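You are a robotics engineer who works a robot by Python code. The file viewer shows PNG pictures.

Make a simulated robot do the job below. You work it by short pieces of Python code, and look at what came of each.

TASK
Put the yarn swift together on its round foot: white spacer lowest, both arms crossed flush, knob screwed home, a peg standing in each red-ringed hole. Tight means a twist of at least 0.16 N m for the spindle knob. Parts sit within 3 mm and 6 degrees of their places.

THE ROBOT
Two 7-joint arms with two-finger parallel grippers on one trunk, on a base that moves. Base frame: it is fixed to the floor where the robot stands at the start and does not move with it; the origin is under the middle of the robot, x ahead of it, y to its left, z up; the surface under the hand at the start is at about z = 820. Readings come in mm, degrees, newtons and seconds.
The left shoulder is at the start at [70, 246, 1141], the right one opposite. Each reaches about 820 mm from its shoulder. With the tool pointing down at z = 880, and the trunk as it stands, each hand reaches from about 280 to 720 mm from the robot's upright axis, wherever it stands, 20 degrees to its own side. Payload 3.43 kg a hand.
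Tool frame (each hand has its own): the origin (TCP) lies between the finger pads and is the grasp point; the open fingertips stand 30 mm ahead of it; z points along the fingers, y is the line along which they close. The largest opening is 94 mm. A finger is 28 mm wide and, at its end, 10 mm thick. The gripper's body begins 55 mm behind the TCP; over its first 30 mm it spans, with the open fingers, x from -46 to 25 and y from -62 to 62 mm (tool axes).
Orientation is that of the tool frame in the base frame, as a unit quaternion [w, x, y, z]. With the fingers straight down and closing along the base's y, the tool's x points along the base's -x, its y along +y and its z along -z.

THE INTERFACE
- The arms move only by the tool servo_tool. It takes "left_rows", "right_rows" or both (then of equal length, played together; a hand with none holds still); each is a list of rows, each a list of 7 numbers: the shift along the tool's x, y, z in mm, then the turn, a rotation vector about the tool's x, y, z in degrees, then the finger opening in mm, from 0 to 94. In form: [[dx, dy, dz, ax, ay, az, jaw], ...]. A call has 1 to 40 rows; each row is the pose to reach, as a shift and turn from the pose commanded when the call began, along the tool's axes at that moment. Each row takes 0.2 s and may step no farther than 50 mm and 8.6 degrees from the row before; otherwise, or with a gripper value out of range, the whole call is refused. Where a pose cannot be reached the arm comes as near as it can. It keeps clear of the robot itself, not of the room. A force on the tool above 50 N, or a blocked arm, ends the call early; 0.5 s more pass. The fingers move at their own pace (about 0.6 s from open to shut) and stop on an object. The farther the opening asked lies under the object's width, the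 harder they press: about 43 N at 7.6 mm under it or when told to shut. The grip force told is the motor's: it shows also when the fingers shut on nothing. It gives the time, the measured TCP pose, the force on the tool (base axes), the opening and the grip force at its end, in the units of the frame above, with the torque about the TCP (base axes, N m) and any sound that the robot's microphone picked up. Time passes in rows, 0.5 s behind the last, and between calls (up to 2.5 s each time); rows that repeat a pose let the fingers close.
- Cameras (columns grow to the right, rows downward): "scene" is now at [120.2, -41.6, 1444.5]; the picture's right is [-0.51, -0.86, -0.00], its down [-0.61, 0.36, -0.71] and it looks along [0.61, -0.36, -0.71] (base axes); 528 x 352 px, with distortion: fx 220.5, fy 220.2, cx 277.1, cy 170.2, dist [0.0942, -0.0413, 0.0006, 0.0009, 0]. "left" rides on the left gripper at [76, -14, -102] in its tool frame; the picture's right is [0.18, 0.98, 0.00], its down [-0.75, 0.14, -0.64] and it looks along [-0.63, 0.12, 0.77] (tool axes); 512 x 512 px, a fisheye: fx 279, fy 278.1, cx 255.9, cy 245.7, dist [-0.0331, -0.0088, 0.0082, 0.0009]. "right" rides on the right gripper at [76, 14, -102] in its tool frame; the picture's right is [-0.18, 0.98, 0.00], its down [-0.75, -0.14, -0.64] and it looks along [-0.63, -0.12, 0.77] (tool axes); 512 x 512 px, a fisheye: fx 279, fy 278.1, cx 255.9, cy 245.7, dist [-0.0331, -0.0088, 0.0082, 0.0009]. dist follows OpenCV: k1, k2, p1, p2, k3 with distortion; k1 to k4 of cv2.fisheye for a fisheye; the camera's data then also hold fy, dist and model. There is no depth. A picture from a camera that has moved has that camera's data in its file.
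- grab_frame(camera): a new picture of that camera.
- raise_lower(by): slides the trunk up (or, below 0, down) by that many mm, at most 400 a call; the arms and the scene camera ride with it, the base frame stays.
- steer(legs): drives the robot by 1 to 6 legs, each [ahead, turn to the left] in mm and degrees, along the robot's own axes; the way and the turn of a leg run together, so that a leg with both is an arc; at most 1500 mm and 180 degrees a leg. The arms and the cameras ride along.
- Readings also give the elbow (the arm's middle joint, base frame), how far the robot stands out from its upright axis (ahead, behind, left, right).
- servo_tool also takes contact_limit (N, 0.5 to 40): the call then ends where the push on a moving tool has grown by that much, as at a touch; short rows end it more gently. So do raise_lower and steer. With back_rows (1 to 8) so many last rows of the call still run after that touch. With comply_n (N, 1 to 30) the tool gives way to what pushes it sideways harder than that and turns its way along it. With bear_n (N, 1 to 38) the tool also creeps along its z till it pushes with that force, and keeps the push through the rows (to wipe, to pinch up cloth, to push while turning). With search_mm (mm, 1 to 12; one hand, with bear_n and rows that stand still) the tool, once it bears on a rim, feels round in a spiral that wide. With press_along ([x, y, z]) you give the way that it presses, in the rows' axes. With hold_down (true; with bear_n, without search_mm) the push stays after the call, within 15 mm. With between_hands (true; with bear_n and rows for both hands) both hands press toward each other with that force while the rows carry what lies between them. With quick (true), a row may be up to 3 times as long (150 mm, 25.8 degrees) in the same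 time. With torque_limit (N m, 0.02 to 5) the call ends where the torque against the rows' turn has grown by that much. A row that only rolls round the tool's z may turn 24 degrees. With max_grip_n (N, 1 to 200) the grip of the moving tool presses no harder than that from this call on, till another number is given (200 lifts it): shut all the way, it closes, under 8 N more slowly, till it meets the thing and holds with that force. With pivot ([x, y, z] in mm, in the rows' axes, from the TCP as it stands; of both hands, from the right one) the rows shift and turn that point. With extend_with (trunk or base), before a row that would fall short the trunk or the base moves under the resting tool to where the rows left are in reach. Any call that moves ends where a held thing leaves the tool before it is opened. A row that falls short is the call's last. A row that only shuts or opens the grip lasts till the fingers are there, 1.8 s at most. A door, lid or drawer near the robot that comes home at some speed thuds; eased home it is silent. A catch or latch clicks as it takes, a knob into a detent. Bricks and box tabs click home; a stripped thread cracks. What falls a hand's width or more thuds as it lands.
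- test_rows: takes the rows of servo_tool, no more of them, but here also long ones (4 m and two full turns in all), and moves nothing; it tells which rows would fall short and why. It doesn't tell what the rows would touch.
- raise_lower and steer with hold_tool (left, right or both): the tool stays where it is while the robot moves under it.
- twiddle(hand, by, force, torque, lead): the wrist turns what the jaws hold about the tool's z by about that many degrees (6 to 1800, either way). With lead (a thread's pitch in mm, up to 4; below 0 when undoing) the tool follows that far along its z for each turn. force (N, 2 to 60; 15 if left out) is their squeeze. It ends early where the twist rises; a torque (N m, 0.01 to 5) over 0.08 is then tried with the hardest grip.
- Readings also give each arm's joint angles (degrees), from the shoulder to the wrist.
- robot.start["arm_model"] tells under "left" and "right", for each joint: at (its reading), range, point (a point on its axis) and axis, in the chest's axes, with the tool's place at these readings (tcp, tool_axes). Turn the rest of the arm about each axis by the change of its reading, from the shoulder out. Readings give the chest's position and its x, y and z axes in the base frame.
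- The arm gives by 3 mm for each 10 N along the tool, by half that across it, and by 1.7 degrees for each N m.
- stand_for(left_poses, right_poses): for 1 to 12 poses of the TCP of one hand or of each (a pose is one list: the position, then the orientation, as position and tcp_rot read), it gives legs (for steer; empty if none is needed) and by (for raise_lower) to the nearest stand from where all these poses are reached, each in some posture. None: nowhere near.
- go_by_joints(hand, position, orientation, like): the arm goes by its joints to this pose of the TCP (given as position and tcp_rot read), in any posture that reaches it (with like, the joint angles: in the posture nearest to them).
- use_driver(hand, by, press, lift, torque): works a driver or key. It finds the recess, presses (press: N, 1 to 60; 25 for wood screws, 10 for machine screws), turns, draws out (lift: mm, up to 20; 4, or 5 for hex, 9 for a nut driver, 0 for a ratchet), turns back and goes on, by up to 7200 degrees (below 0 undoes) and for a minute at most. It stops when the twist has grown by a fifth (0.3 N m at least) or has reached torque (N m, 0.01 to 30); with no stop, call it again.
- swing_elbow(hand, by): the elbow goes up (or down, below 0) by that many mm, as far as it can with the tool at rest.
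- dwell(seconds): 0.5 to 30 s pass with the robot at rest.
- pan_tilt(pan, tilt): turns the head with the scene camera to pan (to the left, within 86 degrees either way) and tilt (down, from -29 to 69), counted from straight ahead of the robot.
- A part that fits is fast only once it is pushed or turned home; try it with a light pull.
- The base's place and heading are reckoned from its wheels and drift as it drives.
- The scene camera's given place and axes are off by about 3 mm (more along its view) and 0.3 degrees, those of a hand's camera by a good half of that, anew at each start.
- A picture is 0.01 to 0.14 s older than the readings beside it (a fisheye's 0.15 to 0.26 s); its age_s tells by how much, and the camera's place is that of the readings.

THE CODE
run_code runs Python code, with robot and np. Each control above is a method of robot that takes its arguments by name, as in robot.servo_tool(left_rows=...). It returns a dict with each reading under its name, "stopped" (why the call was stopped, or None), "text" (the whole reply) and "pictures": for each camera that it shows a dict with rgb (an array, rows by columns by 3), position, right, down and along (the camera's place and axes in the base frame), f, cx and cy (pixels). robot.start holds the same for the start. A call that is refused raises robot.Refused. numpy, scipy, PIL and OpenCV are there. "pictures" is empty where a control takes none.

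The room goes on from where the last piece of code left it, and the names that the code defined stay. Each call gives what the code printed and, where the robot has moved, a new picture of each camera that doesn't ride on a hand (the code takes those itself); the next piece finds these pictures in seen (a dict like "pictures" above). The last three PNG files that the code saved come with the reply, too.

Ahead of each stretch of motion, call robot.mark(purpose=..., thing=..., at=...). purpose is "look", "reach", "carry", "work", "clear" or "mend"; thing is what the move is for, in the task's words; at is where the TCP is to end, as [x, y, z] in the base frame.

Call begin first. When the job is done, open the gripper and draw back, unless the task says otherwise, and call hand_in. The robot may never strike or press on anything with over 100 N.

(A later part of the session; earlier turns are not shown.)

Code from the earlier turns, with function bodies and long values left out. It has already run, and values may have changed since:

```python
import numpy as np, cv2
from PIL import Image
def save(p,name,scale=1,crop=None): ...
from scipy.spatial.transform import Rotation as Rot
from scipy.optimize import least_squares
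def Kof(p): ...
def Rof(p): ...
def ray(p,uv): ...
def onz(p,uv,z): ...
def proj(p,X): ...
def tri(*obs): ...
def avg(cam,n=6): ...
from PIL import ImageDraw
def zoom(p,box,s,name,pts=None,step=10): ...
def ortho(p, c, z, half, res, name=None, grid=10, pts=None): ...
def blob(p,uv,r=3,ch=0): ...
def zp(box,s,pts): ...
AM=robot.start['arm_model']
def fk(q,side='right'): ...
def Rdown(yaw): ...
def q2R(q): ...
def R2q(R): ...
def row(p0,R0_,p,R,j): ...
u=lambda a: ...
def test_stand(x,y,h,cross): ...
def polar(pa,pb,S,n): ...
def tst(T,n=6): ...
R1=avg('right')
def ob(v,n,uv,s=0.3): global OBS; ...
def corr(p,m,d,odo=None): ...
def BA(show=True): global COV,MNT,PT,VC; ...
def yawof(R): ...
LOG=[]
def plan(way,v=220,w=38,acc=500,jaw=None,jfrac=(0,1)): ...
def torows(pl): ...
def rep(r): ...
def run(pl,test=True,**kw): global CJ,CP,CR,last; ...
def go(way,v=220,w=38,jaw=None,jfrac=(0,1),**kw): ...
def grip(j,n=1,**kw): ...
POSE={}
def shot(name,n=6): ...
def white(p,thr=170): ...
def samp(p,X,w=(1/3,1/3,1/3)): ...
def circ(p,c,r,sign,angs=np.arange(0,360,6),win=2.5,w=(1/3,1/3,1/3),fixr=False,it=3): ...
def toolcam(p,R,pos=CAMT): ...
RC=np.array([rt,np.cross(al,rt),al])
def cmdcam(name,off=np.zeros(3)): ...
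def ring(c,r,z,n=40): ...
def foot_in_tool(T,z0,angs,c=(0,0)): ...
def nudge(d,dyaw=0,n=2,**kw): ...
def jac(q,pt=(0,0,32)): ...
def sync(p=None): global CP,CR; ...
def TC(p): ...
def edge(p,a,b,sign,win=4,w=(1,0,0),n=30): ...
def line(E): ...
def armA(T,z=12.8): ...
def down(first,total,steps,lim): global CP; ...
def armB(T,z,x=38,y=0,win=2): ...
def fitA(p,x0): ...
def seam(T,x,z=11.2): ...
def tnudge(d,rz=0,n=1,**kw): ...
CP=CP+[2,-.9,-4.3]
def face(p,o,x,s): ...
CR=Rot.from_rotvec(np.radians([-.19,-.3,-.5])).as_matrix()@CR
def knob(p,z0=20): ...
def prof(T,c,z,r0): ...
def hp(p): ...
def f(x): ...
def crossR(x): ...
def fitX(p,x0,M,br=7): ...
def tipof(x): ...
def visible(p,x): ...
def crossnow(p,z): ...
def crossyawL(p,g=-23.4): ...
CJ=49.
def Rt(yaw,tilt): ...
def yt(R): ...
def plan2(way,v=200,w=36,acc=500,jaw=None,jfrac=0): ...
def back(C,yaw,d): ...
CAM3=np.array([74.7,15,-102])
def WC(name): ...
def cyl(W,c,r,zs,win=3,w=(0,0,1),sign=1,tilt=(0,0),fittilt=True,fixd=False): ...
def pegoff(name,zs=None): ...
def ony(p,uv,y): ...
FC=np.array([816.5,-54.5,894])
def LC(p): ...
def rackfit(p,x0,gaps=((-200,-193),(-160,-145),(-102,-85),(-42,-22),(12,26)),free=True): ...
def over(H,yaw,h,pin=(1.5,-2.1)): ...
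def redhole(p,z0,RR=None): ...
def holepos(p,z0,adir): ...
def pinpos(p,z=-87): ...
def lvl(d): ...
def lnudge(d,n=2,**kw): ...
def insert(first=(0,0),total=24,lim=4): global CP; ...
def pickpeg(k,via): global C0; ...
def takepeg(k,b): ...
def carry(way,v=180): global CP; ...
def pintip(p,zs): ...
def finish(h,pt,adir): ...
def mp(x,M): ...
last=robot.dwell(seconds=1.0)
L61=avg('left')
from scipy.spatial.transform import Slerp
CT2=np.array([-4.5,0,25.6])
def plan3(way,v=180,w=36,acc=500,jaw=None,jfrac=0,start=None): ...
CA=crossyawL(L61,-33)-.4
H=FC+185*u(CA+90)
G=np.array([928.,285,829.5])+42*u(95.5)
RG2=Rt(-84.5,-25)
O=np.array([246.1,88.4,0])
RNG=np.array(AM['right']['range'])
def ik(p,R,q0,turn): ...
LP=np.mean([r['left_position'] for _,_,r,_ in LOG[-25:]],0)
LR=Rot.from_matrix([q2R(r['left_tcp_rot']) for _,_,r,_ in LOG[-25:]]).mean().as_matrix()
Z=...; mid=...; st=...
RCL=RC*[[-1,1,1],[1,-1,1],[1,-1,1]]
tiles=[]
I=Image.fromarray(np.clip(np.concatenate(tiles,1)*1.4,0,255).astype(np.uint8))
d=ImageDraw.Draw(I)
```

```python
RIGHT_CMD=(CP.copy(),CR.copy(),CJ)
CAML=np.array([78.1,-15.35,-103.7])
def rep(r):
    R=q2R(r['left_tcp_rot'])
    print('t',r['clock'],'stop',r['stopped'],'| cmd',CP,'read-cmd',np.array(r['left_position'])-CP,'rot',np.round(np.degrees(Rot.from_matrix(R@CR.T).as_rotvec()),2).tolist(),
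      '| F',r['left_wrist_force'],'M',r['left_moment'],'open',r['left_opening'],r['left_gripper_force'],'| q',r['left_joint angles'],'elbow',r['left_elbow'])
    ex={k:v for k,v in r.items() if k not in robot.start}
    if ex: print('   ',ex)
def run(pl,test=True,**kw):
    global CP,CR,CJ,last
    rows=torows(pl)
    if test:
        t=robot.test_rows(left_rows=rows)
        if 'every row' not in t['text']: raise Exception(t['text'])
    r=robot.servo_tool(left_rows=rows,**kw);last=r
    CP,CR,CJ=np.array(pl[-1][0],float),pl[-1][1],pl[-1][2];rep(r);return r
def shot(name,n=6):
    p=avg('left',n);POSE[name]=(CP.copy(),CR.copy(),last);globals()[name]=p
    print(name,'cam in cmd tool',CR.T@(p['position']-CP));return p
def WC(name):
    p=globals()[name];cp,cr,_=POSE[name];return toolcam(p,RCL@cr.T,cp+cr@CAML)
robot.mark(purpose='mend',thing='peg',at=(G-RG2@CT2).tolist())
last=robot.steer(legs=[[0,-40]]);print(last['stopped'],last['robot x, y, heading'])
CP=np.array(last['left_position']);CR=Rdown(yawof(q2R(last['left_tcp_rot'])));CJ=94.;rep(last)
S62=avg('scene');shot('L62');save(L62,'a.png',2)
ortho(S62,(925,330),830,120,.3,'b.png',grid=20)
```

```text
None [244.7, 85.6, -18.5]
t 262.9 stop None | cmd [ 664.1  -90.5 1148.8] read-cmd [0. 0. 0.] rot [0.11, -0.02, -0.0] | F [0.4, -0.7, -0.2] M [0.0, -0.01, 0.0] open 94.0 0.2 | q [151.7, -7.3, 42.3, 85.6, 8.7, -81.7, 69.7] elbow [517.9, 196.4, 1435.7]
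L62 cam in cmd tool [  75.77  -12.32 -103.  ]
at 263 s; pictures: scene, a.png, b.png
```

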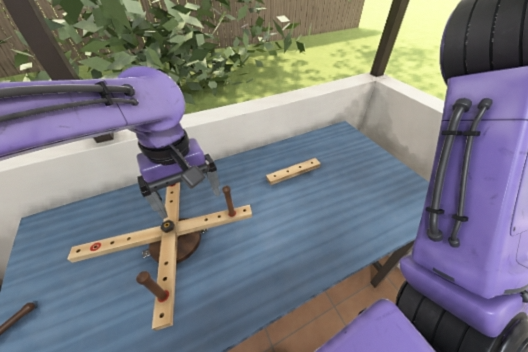

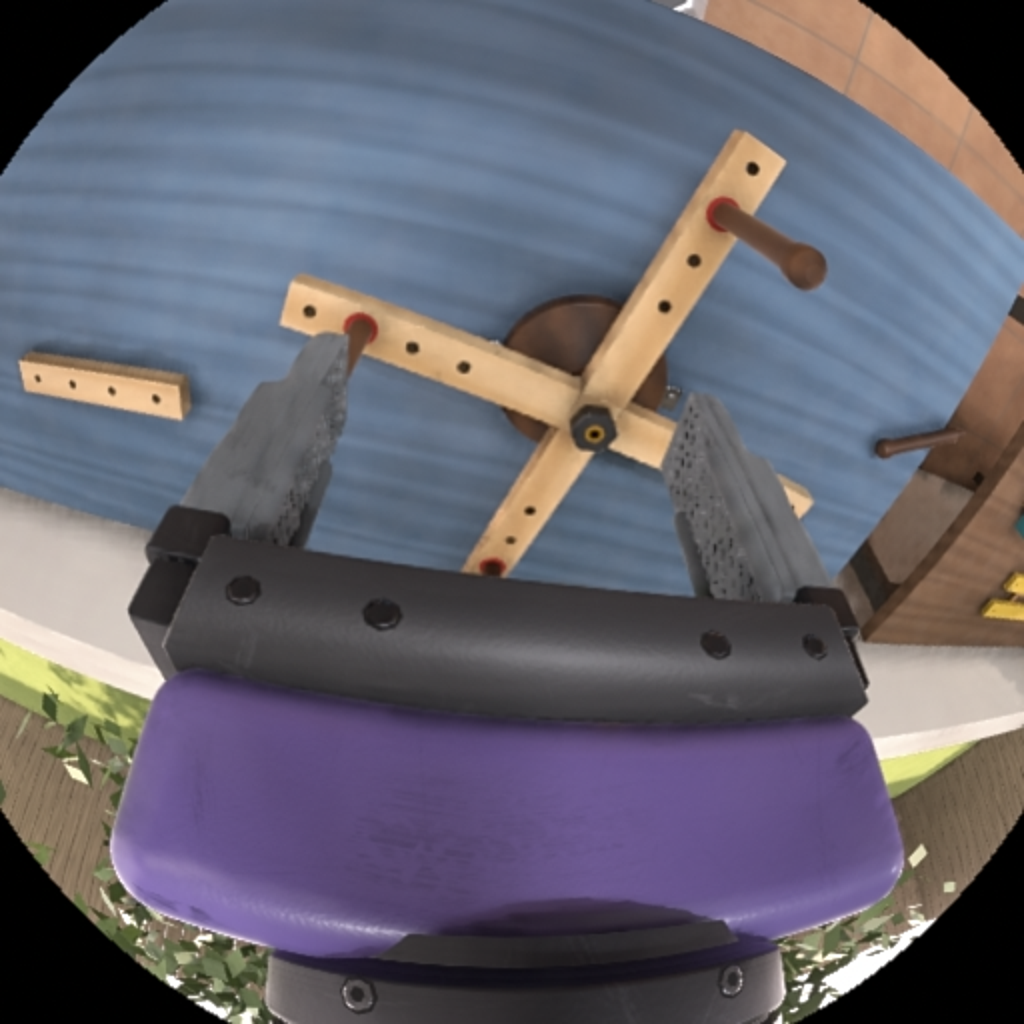

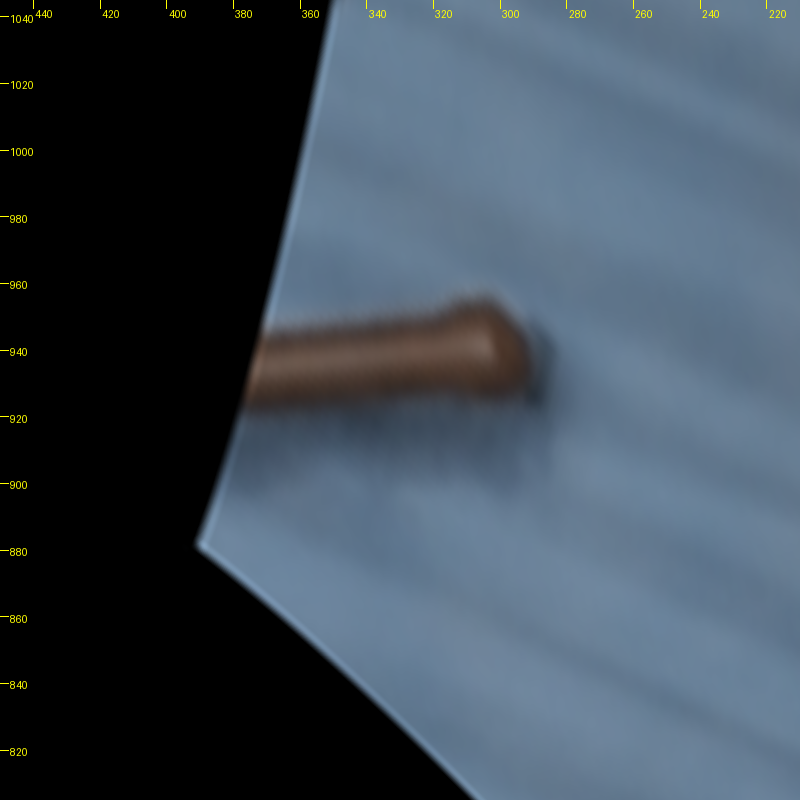

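```python
W=WC('L62')
M=np.array([(-225,0,0),(-145,0,0),(-105,0,0),(105,0,0),(145,0,0),(0,-105,0),(0,-145,0),(0,-225,0)],float)
uv=np.array([blob(L62,np.array(q)/2,r_) for q,r_ in (((752,168),5),((694,261),5),((665,306),5),((530,511),4),((510,540),4),((464,367),5),((412,347),5),((309,311),5))])
s=least_squares(lambda x:(proj(W,x[:3]+M@crossR(x).T)-uv).ravel(),[816,-54,894,0,0,-33]);XC=s.x;print(XC,np.abs(s.fun).max())
H=XC[:3]+crossR(XC)@[0,185,0];print('hole',H)
pp=onz(W,np.array([(885,448),(952,433)])/2,830);print(pp)
d=(pp[1]-pp[0])/np.linalg.norm(pp[1]-pp[0]);G=pp[0]+42*u(95.5);print(G,np.degrees(np.arctan2(d[1],d[0])))
mid=Slerp([0,1],Rot.from_matrix([CR,RG2]))(.7).as_matrix()
run(plan3([([850,200,1085],mid),(G-110*RG2[:,2],RG2),(G-45*RG2[:,2],RG2)],jaw=50,jfrac=.4))
shot('L63');save(L63,'a.png',2);ortho(WC('L63'),G[:2]+[0,25],829.5,100,.22,'b.png',grid=20)
```

```text
[818.35 -51.92 893.4   -0.72   0.72 -33.2 ] 0.33311545822559196
hole [919.62 102.87 890.2 ]
[[929.79 289.84 830.  ]
 [917.34 397.07 830.  ]]
[925.77 331.64 830.  ] 96.6268860350906
t 267.1 stop None | cmd [928.24 306.   895.89] read-cmd [-1.74  1.3   0.41] rot [0.12, -0.04, 0.31] | F [0.2, 0.4, 0.0] M [0.0, -0.03, 0.02] open 49.8 0.1 | q [106.5, 30.1, 29.5, 62.8, -43.5, -84.8, -21.1] elbow [670.3, 348.4, 1242.4]
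    {"left joints allow a turn about the tool's z of": [160.0, -230.0]}
L63 cam in cmd tool [  78.4   -15.02 -101.71]
at 267 s; pictures: scene, a.png, b.png
```

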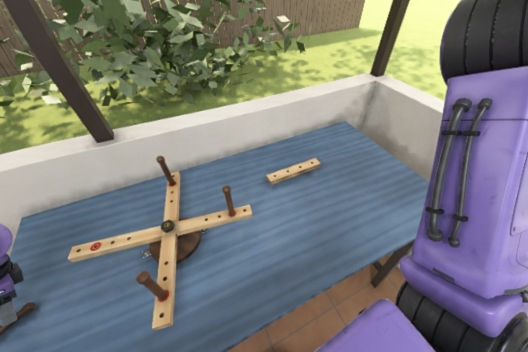

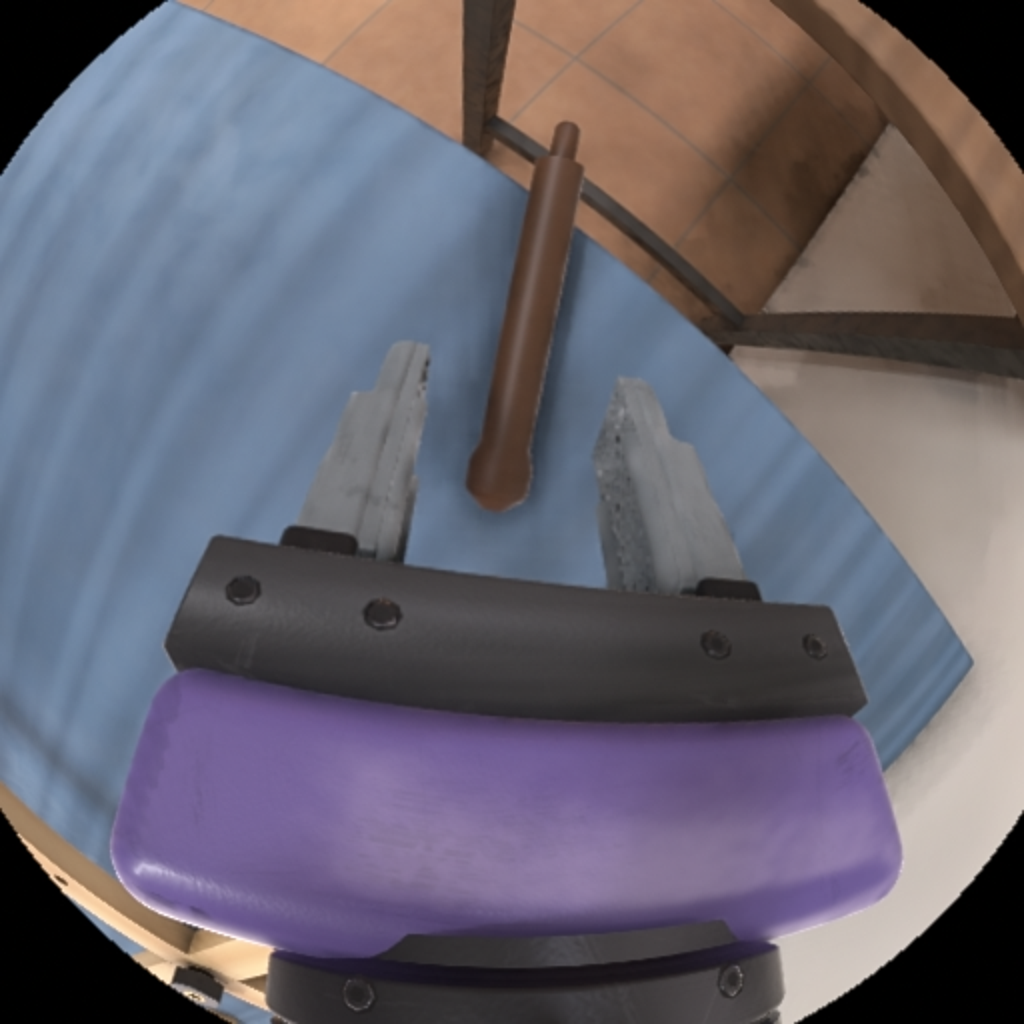

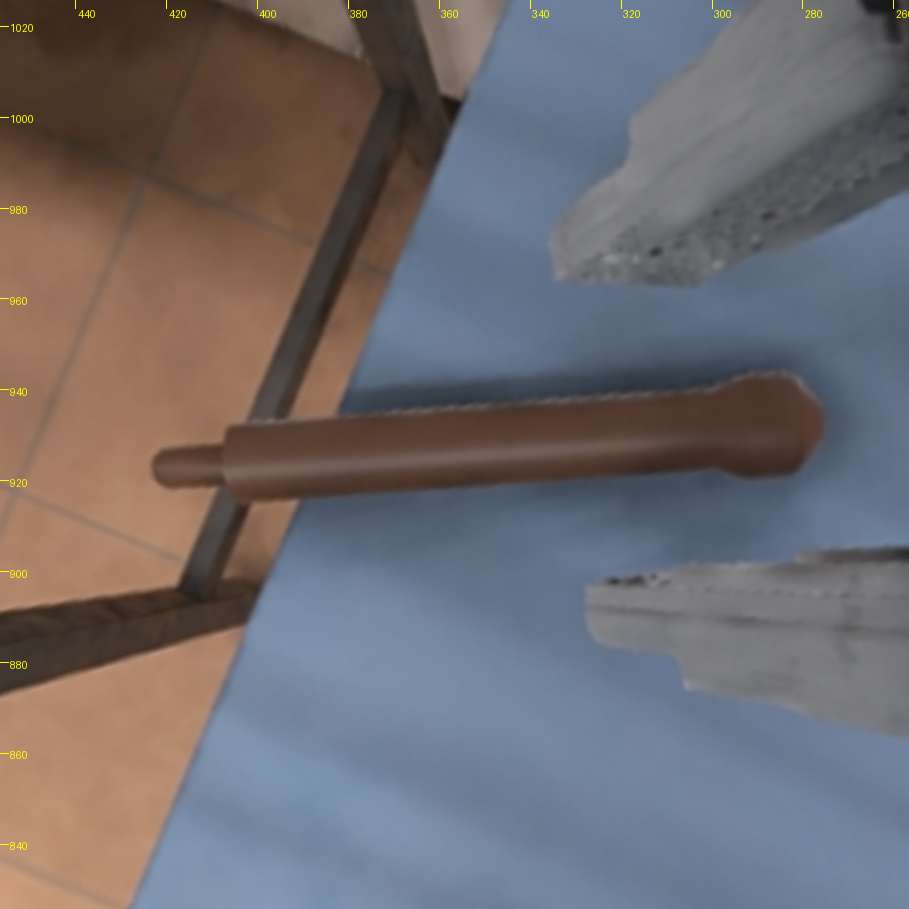

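```python
G=np.array([929.3,328.9,829.7]);RG2=Rt(94.1-180,-25)
robot.mark(purpose='mend',thing='peg',at=(G-RG2@CT2).tolist())
run(plan3([(G+[0,0,16],RG2),(G+[0,0,6],RG2)],v=70))
shot('L64');ortho(WC('L64'),G[:2]+[0,25],829.5,100,.22,'b.png',grid=20,pts=[G+s*u(94.1) for s in range(-50,100,10)])
z0=CP[2];off=last['left_position'][2]-z0
r=run([(CP-[0,0,d],CR,CJ) for d in np.arange(2,17,2)],test=False,contact_limit=3)
if r['stopped']: CP[2]=r['left_position'][2]-off
print('went down',z0-CP[2])
shot('L65');save(L65,'a.png',2);Gz=(CP+CR@CT2)[2]+2.2;ortho(WC('L65'),G[:2]+[0,25],Gz,100,.22,'c.png',grid=20,pts=[G+s*u(94.1) for s in range(-50,100,10)])
```

```text
t 268.5 stop None | cmd [929.78 322.18 860.8 ] read-cmd [-0.78  1.72  0.5 ] rot [0.0, 0.04, 0.22] | F [0.2, -0.1, -0.1] M [0.01, -0.03, 0.02] open 49.8 0.1 | q [101.8, 30.2, 29.1, 59.6, -45.8, -80.1, -25.1] elbow [674.3, 346.2, 1219.8]
    {"left joints allow a turn about the tool's z of": [150.0, -230.0]}
L64 cam in cmd tool [  78.78  -14.14 -103.39]
t 270.5 stop stopped in row 7 (left hand): the force on the tool changed by as much as was asked; the commanded pose now lies on the row's line, as far along as the tool got | cmd [929.78 322.18 844.8 ] read-cmd [-0.78  2.12  8.6 ] rot [-0.07, -0.04, 0.21] | F [0.0, 0.3, 0.3] M [0.04, 0.04, 0.01] open 49.8 0.0 | q [100.5, 29.6, 29.0, 58.5, -45.7, -79.2, -25.5] elbow [676.9, 346.1, 1216.7]
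    {"left joints allow a turn about the tool's z of": [150.0, -230.0], 'stopped in row 7 (left hand)': "the force on the tool changed by as much as was asked; the commanded pose now lies on the row's line, as far along as the tool got"}
went down 7.899999999999977
L65 cam in cmd tool [  77.14  -14.29 -101.51]
at 270 s; pictures: scene, b.png, a.png, c.png
```

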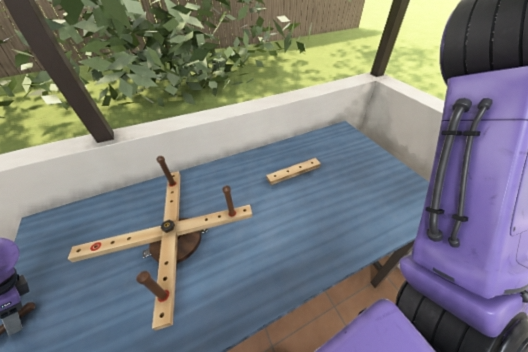

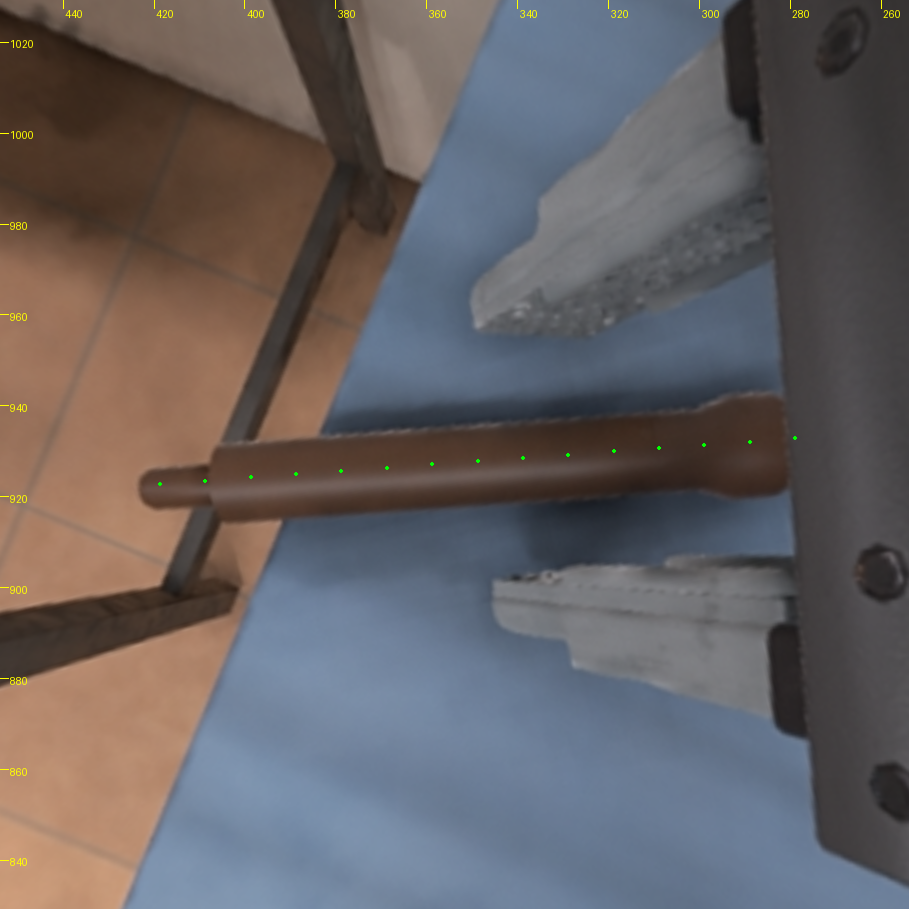

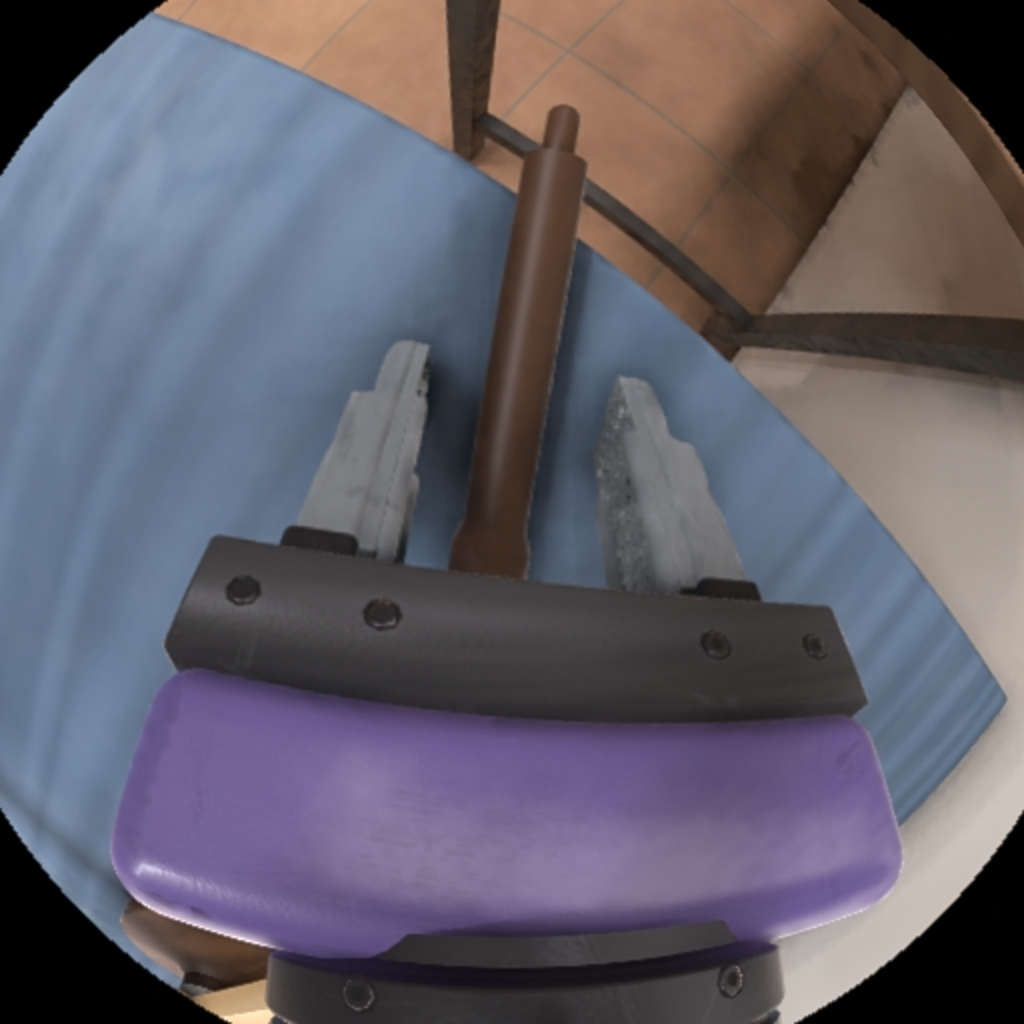

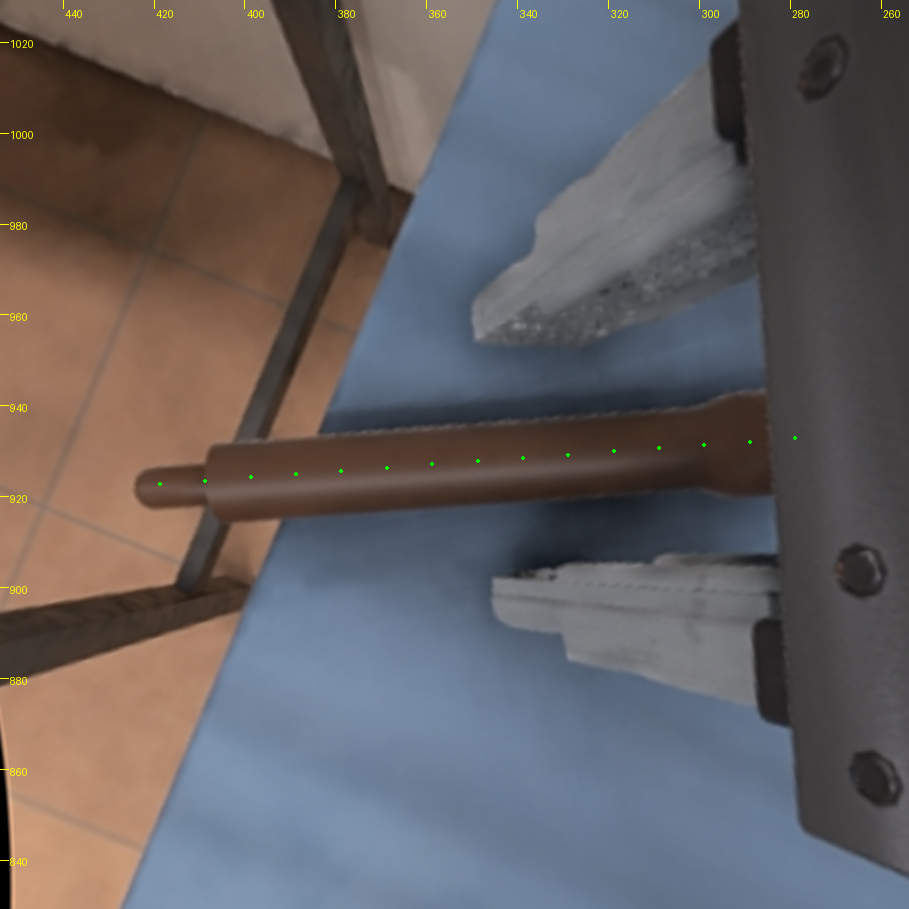

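```python
grip(0)
shot('L66');save(L66,'a.png',2)
RL2=Rt(0,64.2)
def LC(p): return toolcam(p,RCL@RL2.T,RL2@(CAML-CT2))
def front(p,x,name=None,y0=0,zr=(-110,-30),res=.1):
    W=LC(p);X=np.array([[[x,y0-b,z] for b in np.arange(-25,25,res)] for z in np.arange(zr[1],zr[0],-res)])
    return np.clip(np.stack([samp(W,X,w) for w in np.eye(3)],-1),0,255).astype(np.uint8)
def pegline(p,x=-.5,w=(0,1,0)):
    W=LC(p);out=[]
    for z,r_ in ((-35,8.7),(-55,8.5),(-73,8.3),(-86,4.5),(-90,4.5)):
        c,_,rr=cyl(W,[x,0,z],r_,np.arange(z-2,z+2.1,.5),win=2.5,w=w,fittilt=False,fixd=True);out.append((z,round(c[1],2).item(),rr.item()))
    print(out)
print(LC(L66)['position']);pegline(L65);pegline(L66)
Image.fromarray(np.concatenate([front(L65,-.5),front(L66,-.5)],1)).save('b.png')
```

```text
t 271.0 stop None | cmd [929.78 322.18 852.9 ] read-cmd [-0.88  2.02  0.5 ] rot [0.0, 0.04, 0.22] | F [-0.5, -0.1, -0.1] M [0.02, 0.0, 0.01] open 16.6 42.7 | q [100.5, 29.6, 29.0, 58.5, -45.7, -79.2, -25.5] elbow [676.9, 346.1, 1216.7]
    {'left_mean force': [0.04, 0.07, 0.3], 'right_mean force': [-0.1, -0.04, -0.03], "left joints allow a turn about the tool's z of": [150.0, -230.0]}
L66 cam in cmd tool [  76.95  -14.2  -101.59]
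[-152.36  -15.35  -18.09]
[(-35, -1.01, 8.54), (-55, -0.65, 8.72), (-73, -0.91, 8.75), (-86, -0.72, 4.61), (-90, -0.72, 4.64)]
[(-35, 0.07, 8.51), (-55, 0.22, 8.7), (-73, 0.06, 8.74), (-86, 0.14, 4.59), (-90, 0.05, 4.53)]
at 271 s; pictures: scene, a.png, b.png
```

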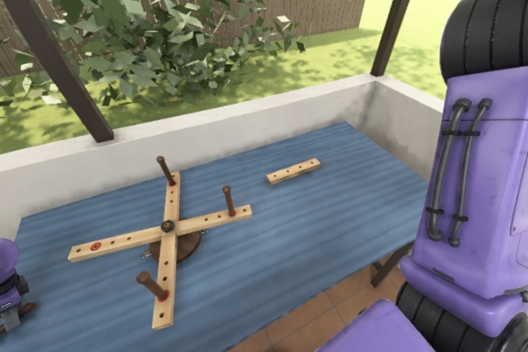

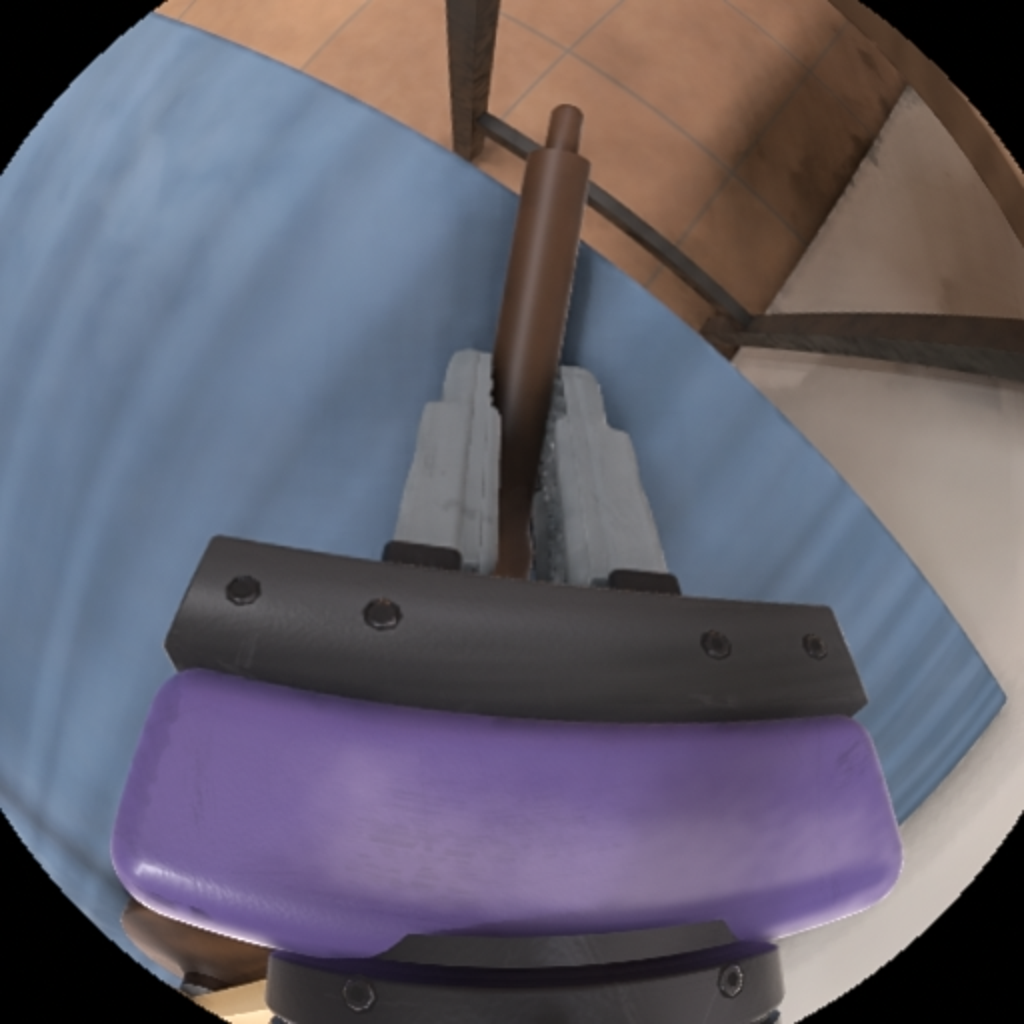

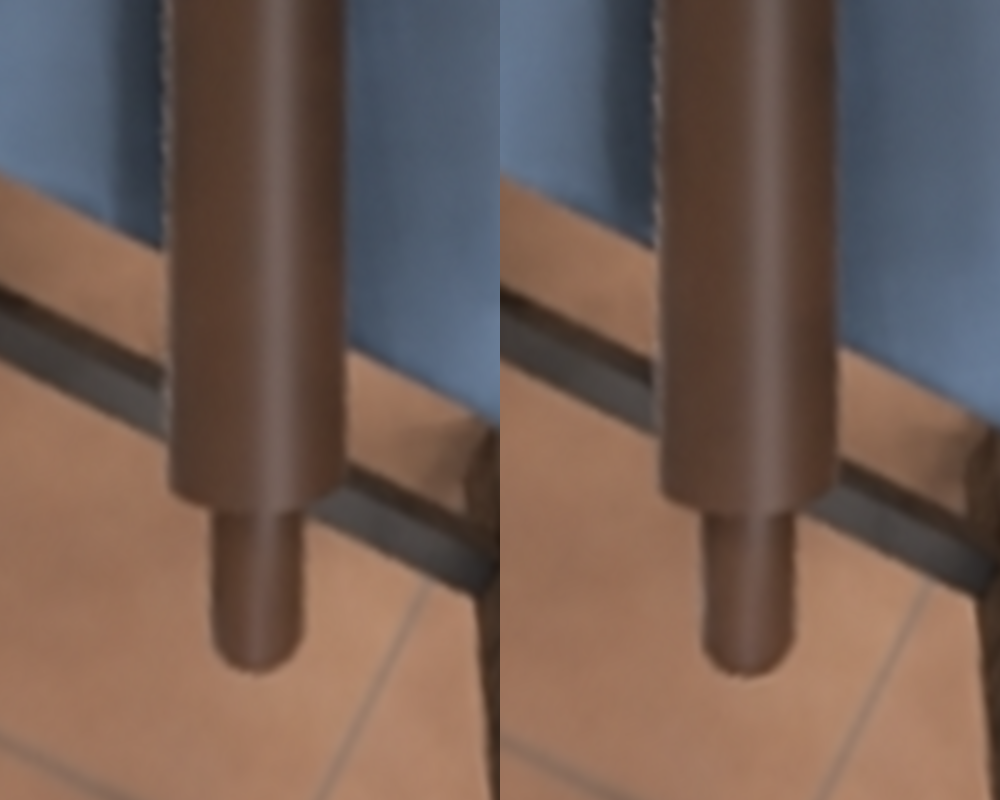

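```python
YH=-80;RI2=Rt(YH,64.2);m2=Slerp([0,1],Rot.from_matrix([RG2,RI2]))(.55).as_matrix();C0=CP+CR@CT2
Hh=np.array([H[0],H[1]-1,894])+1.5*u(YH)
robot.mark(purpose='mend',thing='peg',at=(Hh+[0,0,78]-RI2@CT2).tolist())
run(plan3([(C0+[0,0,50],RG2),([924,250,1010],m2),(Hh+[0,0,140],RI2),(Hh+[0,0,108],RI2)],v=140,w=32))
shot('L67');save(L67,'a.png',2);pegline(L67);S67=avg('scene',10);zoom(S67,(50,200,130,270),13,'b.png');zoom(L67,(230,10,340,100),10,'c.png')
```

```text
t 275.4 stop None | cmd [ 915.54  125.02 1009.09] read-cmd [0.46 1.48 1.01] rot [0.18, -0.01, -0.12] | F [-0.1, 0.5, 0.1] M [0.03, 0.04, 0.02] open 16.6 43.1 | q [96.7, 60.1, 64.2, 83.4, -0.4, -43.6, -77.2] elbow [622.5, 473.9, 1199.9]
    {"left joints allow a turn about the tool's z of": [110.0, -280.0]}
L67 cam in cmd tool [  76.88  -13.74 -102.31]
[(-35, -0.46, 9.68), (-55, 0.14, 8.85), (-73, 0.05, 8.72), (-86, 0.19, 4.54), (-90, 0.13, 4.45)]
at 275 s; pictures: scene, a.png, b.png, c.png
```

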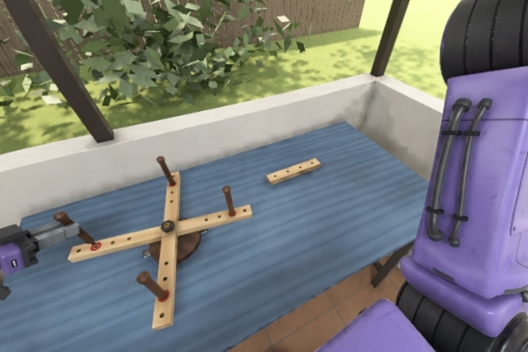

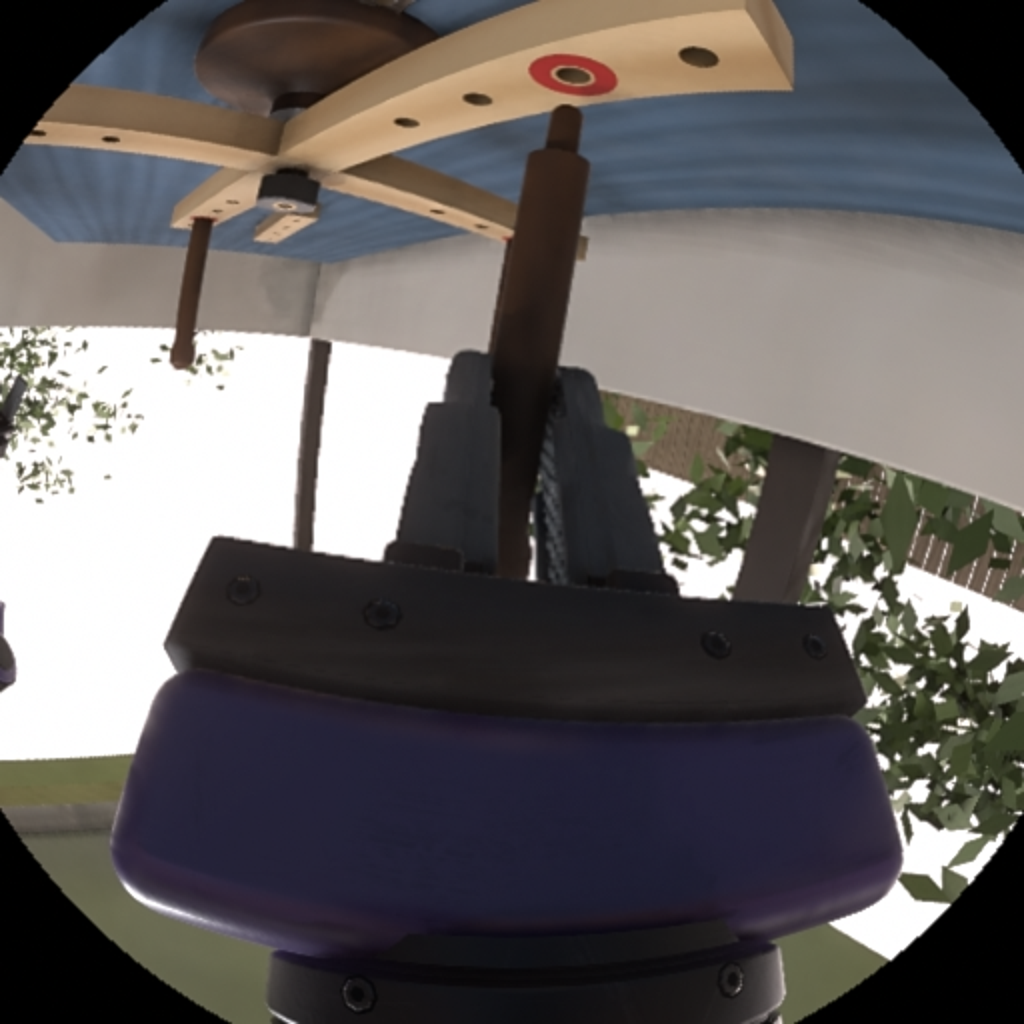

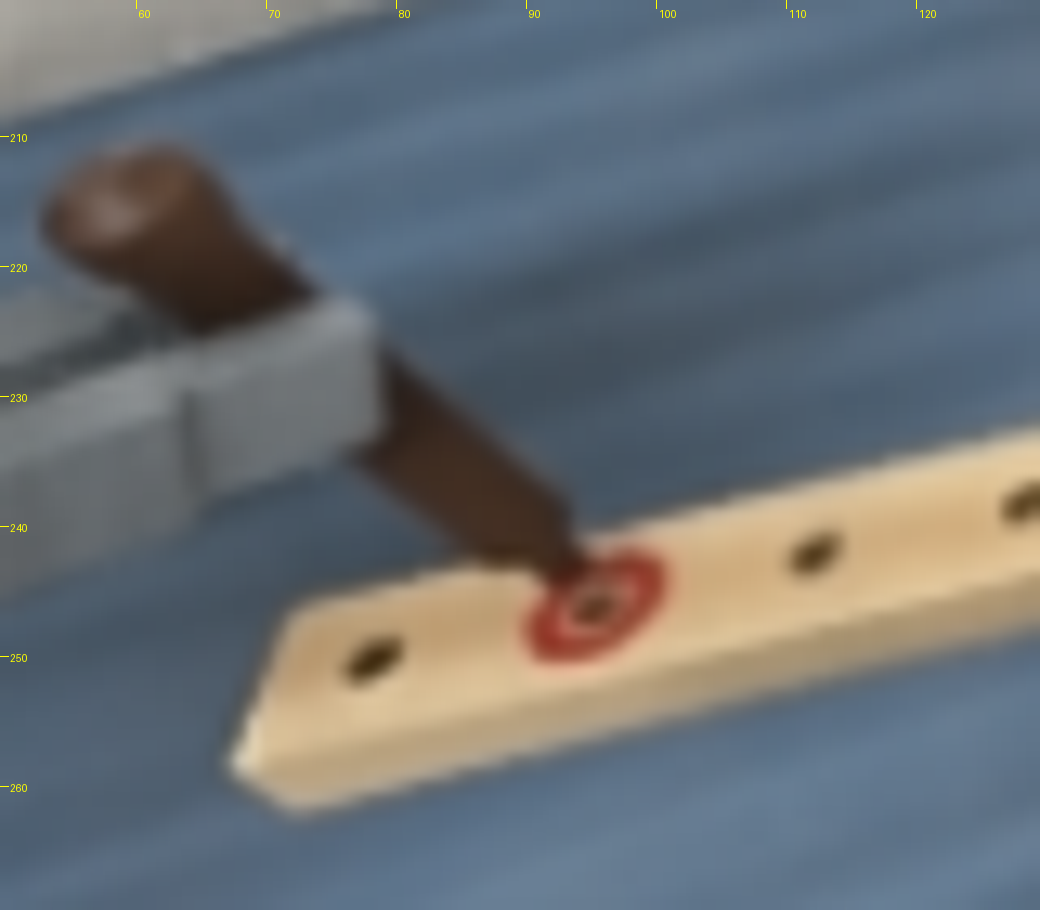

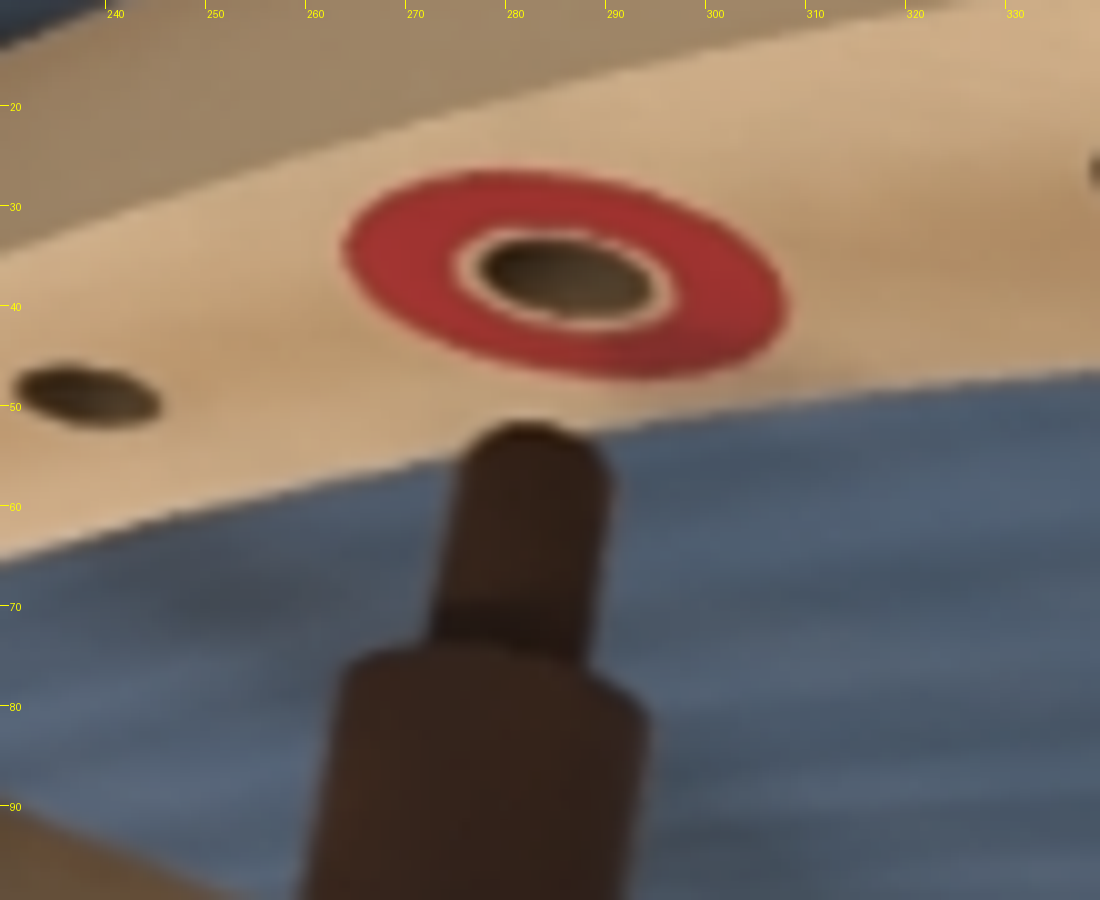

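```python
MH=np.array([(0,225,0),(0,185,0),(0,145,0),(0,105,0),(-105,0,0),(105,0,0),(0,-105,0),(0,-145,0)],float)
def crossL(p,x0,uv0=None):
    W=LC(p);x=np.array(x0,float);pts=lambda x:x[:3]+(MH-[0,185,0])@crossR(x).T
    if uv0 is not None: x=least_squares(lambda x:(proj(W,pts(x))-uv0).ravel(),x).x
    for k in range(3):
        uv=[]
        for i,q in enumerate(pts(x)):
            if i==1: uv.append(proj(W,circ(W,q,12.8,1,angs=np.r_[55:306:5],win=3 if k==0 else 1.5,w=(0,1,0),it=4)[0]))
            elif i<4: uv.append(proj(W,circ(W,onz(W,blob(p,proj(W,q),12),q[2]),4.8,1,win=2,w=(1,0,0))[0]))
            else: uv.append(blob(p,proj(W,q),4 if i<6 else 3))
        wt=np.array([1,1 if k else .1,1,1,.3,.3,.3,.3])[:,None]
        s=least_squares(lambda x:((proj(W,pts(x))-np.array(uv))*wt).ravel(),x,loss='soft_l1',f_scale=.2);x=s.x
    print('hole',x,'res',np.abs(s.fun).max().round(2),'ring',circ(W,x[:3],12.8,1,angs=np.r_[55:306:5],win=1.5,w=(0,1,0))[1]);return x
xh=crossL(L67,[0,0,-109,0,0,46.8],np.array([(698,57),(572,75),(477,99),(406,122),(110,139),(437,211),(232,202),(217,211)])/2)
print('ref holes',[blob(S62,q,3) for q in((78.3,250.3),(95.4,246.1),(112.2,242.1))],[blob(S67,q,3) for q in((78.3,250.3),(112.2,242.1))])
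def scenecheck(S,gap):
    a,b=[onz(S,blob(S,q,3),893) for q in((78.3,250.3),(112.2,242.1))];c=(a+b)/2
    out=[]
    for z0,z1,r_ in ((gap+25,gap+62,8.6),(gap+133,gap+141,11.3)):
        p,_,rr=cyl(S,c+[0,0,z0],r_,np.arange(893+z0,893+z1,1),win=5,w=(-.3,0,1),fittilt=False,fixd=True);out.append((np.round(p-c,2)[:2].tolist(),rr.item()))
    print('peg minus hole (base x,y) shaft, ball:',out)
scenecheck(S67,-96.5-xh[2])
```

```text
hole [  -3.61   -0.47 -106.83    0.12   -0.01   47.1 ] res 0.18 ring 12.9
ref holes [array([ 77.86, 250.4 ]), array([ 95.  , 246.49]), array([111.73, 242.27])] [array([ 78.29, 250.24]), array([112.27, 242.15])]
peg minus hole (base x,y) shaft, ball: [([0.28, -1.59], 8.24), ([0.26, -1.47], 11.14)]
at 275 s; pictures: none, as the robot has not moved
```

```python
pt=np.array([-2.0,.1,-96.0]);zs=-77.6
def finishL():
    global xh
    o=xh[:3]-pt;print('offset',o)
    if np.linalg.norm(o[:2])<1.0:
        d=insert(o[:2]*.5,zs-xh[2]+1.5)
        shot('LI');zoom(LI,(210,20,360,130),8,'b.png');xh=crossL(LI,np.r_[pt[:2],min(xh[2]+d,zs),xh[3:]])
lnudge([-1.6,-.6,-8])
shot('L68');zoom(L68,(230,10,340,100),10,'c.png');xh=crossL(L68,xh+[1.2,.4,8,0,0,0]);scenecheck(avg('scene',10),-96-xh[2])
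finishL()
```

```text
t 276.2 stop None | cmd [ 914.67  126.49 1001.09] read-cmd [ 0.93 -0.09  0.71] rot [0.07, 0.0, -0.23] | F [-0.1, -0.1, -0.5] M [0.02, 0.0, -0.02] open 16.6 42.7 | q [95.4, 59.9, 64.5, 82.8, 0.3, -43.6, -78.6] elbow [621.2, 473.4, 1194.5]
    {"left joints allow a turn about the tool's z of": [110.0, -280.0]}
L68 cam in cmd tool [  77.42  -12.47 -103.19]
hole [  -1.37    0.94 -100.04    1.02   -3.51   46.73] res 10.93 ring 12.98
peg minus hole (base x,y) shaft, ball: [([0.18, -1.01], 8.4), ([0.16, -0.92], 11.24)]
offset [ 0.63  0.84 -4.04]
at 276 s; pictures: scene, c.png
```

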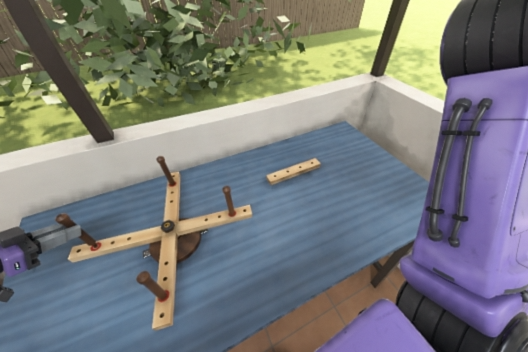

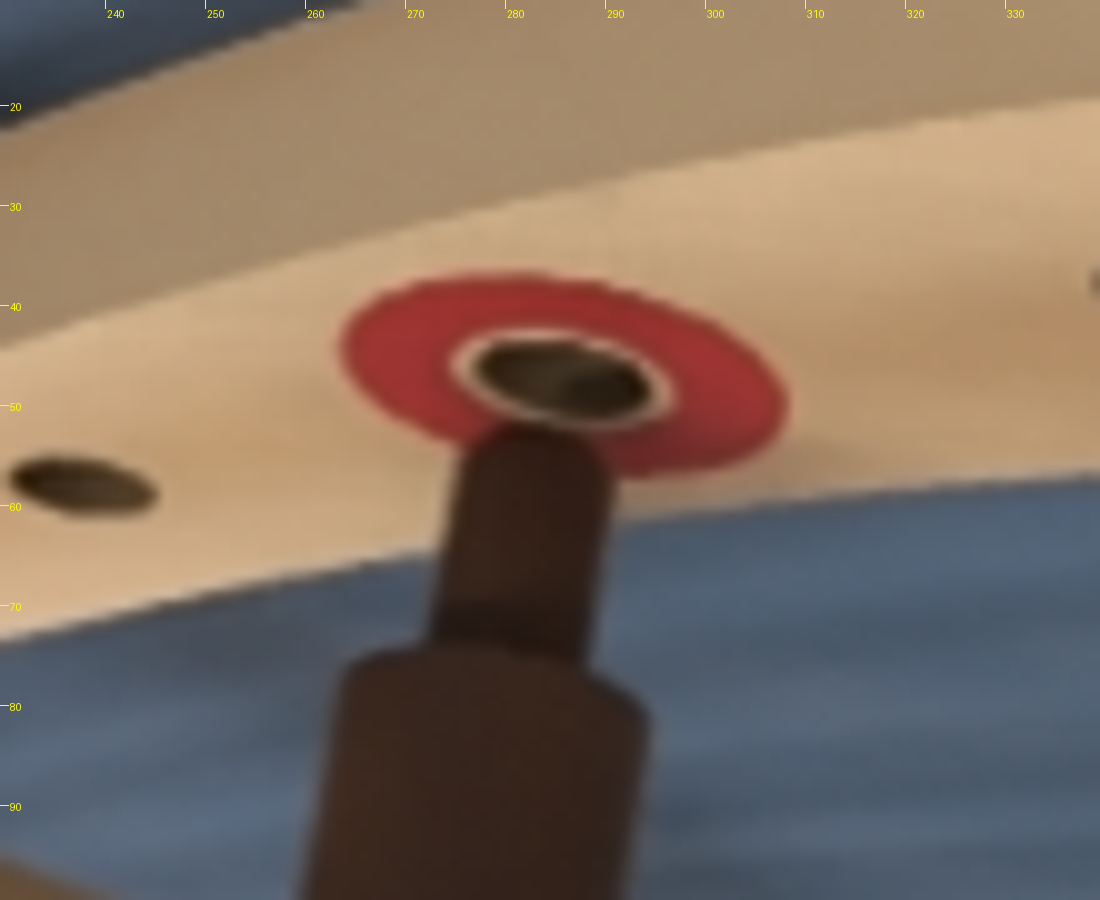

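```python
def ringL(p,z):
    W=LC(p);c,r,e=circ(W,[-2.5,0,z],12.8,1,angs=np.r_[55:306:5],win=4,w=(0,1,0),it=6);c,r,e=circ(W,c,r,1,angs=np.r_[55:306:5],win=1.5,w=(0,1,0))
    return W['position']+(c-W['position'])*12.9/r
c=ringL(L68,-100);print(c)
xh=crossL(L68,np.r_[c,.1,0,47.1]);print(xh[:3]-pt)
```

```text
[ -3.18   0.46 -99.56]
hole [ -1.74   0.84 -99.93   1.01  -2.94  46.8 ] res 6.6 ring 12.96
[ 0.26  0.74 -3.93]
at 276 s; pictures: none, as the robot has not moved
```

```python
lnudge([-1.1,.3,-2.6],n=1)
shot('L69');c=ringL(L69,-97);o=c-pt;print('offset',o);scenecheck(avg('scene',10),-96-c[2]);zoom(L69,(230,10,340,100),10,'c.png')
if np.linalg.norm(o[:2])<1.1:
    d=insert(o[:2]*.5,zs-c[2]+1.5)
    shot('LI');zoom(LI,(210,20,360,130),8,'b.png');print(ringL(LI,min(c[2]+d,zs)))
```

```text
t 276.7 stop None | cmd [914.77 127.63 998.49] read-cmd [-0.37  0.47  0.11] rot [0.07, 0.0, -0.23] | F [-0.7, -0.1, -0.7] M [0.01, 0.0, 0.01] open 16.6 42.9 | q [95.1, 60.0, 64.6, 82.6, 0.5, -43.7, -79.0] elbow [623.5, 473.3, 1195.9]
    {"left joints allow a turn about the tool's z of": [110.0, -280.0]}
L69 cam in cmd tool [  76.2   -13.18 -103.2 ]
offset [-0.52  0.03 -1.12]
peg minus hole (base x,y) shaft, ball: [([-0.09, 0.52], 8.35), ([-0.08, 0.45], 11.24)]
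t 279.1 stop None | cmd [914.74 127.89 977.47] read-cmd [-0.84 -0.09  0.13] rot [0.18, -0.01, -0.12] | F [0.5, -0.6, -0.1] M [-0.04, 0.02, -0.03] open 16.6 43.3 | q [91.7, 59.3, 65.6, 81.4, 2.1, -43.2, -82.6] elbow [625.2, 472.5, 1185.7]
    {"left joints allow a turn about the tool's z of": [110.0, -290.0]}
went down 21.022529581725166
LI cam in cmd tool [  76.85  -13.5  -103.22]
[ -2.22  -0.22 -76.78]
at 279 s; pictures: scene, c.png, b.png
```

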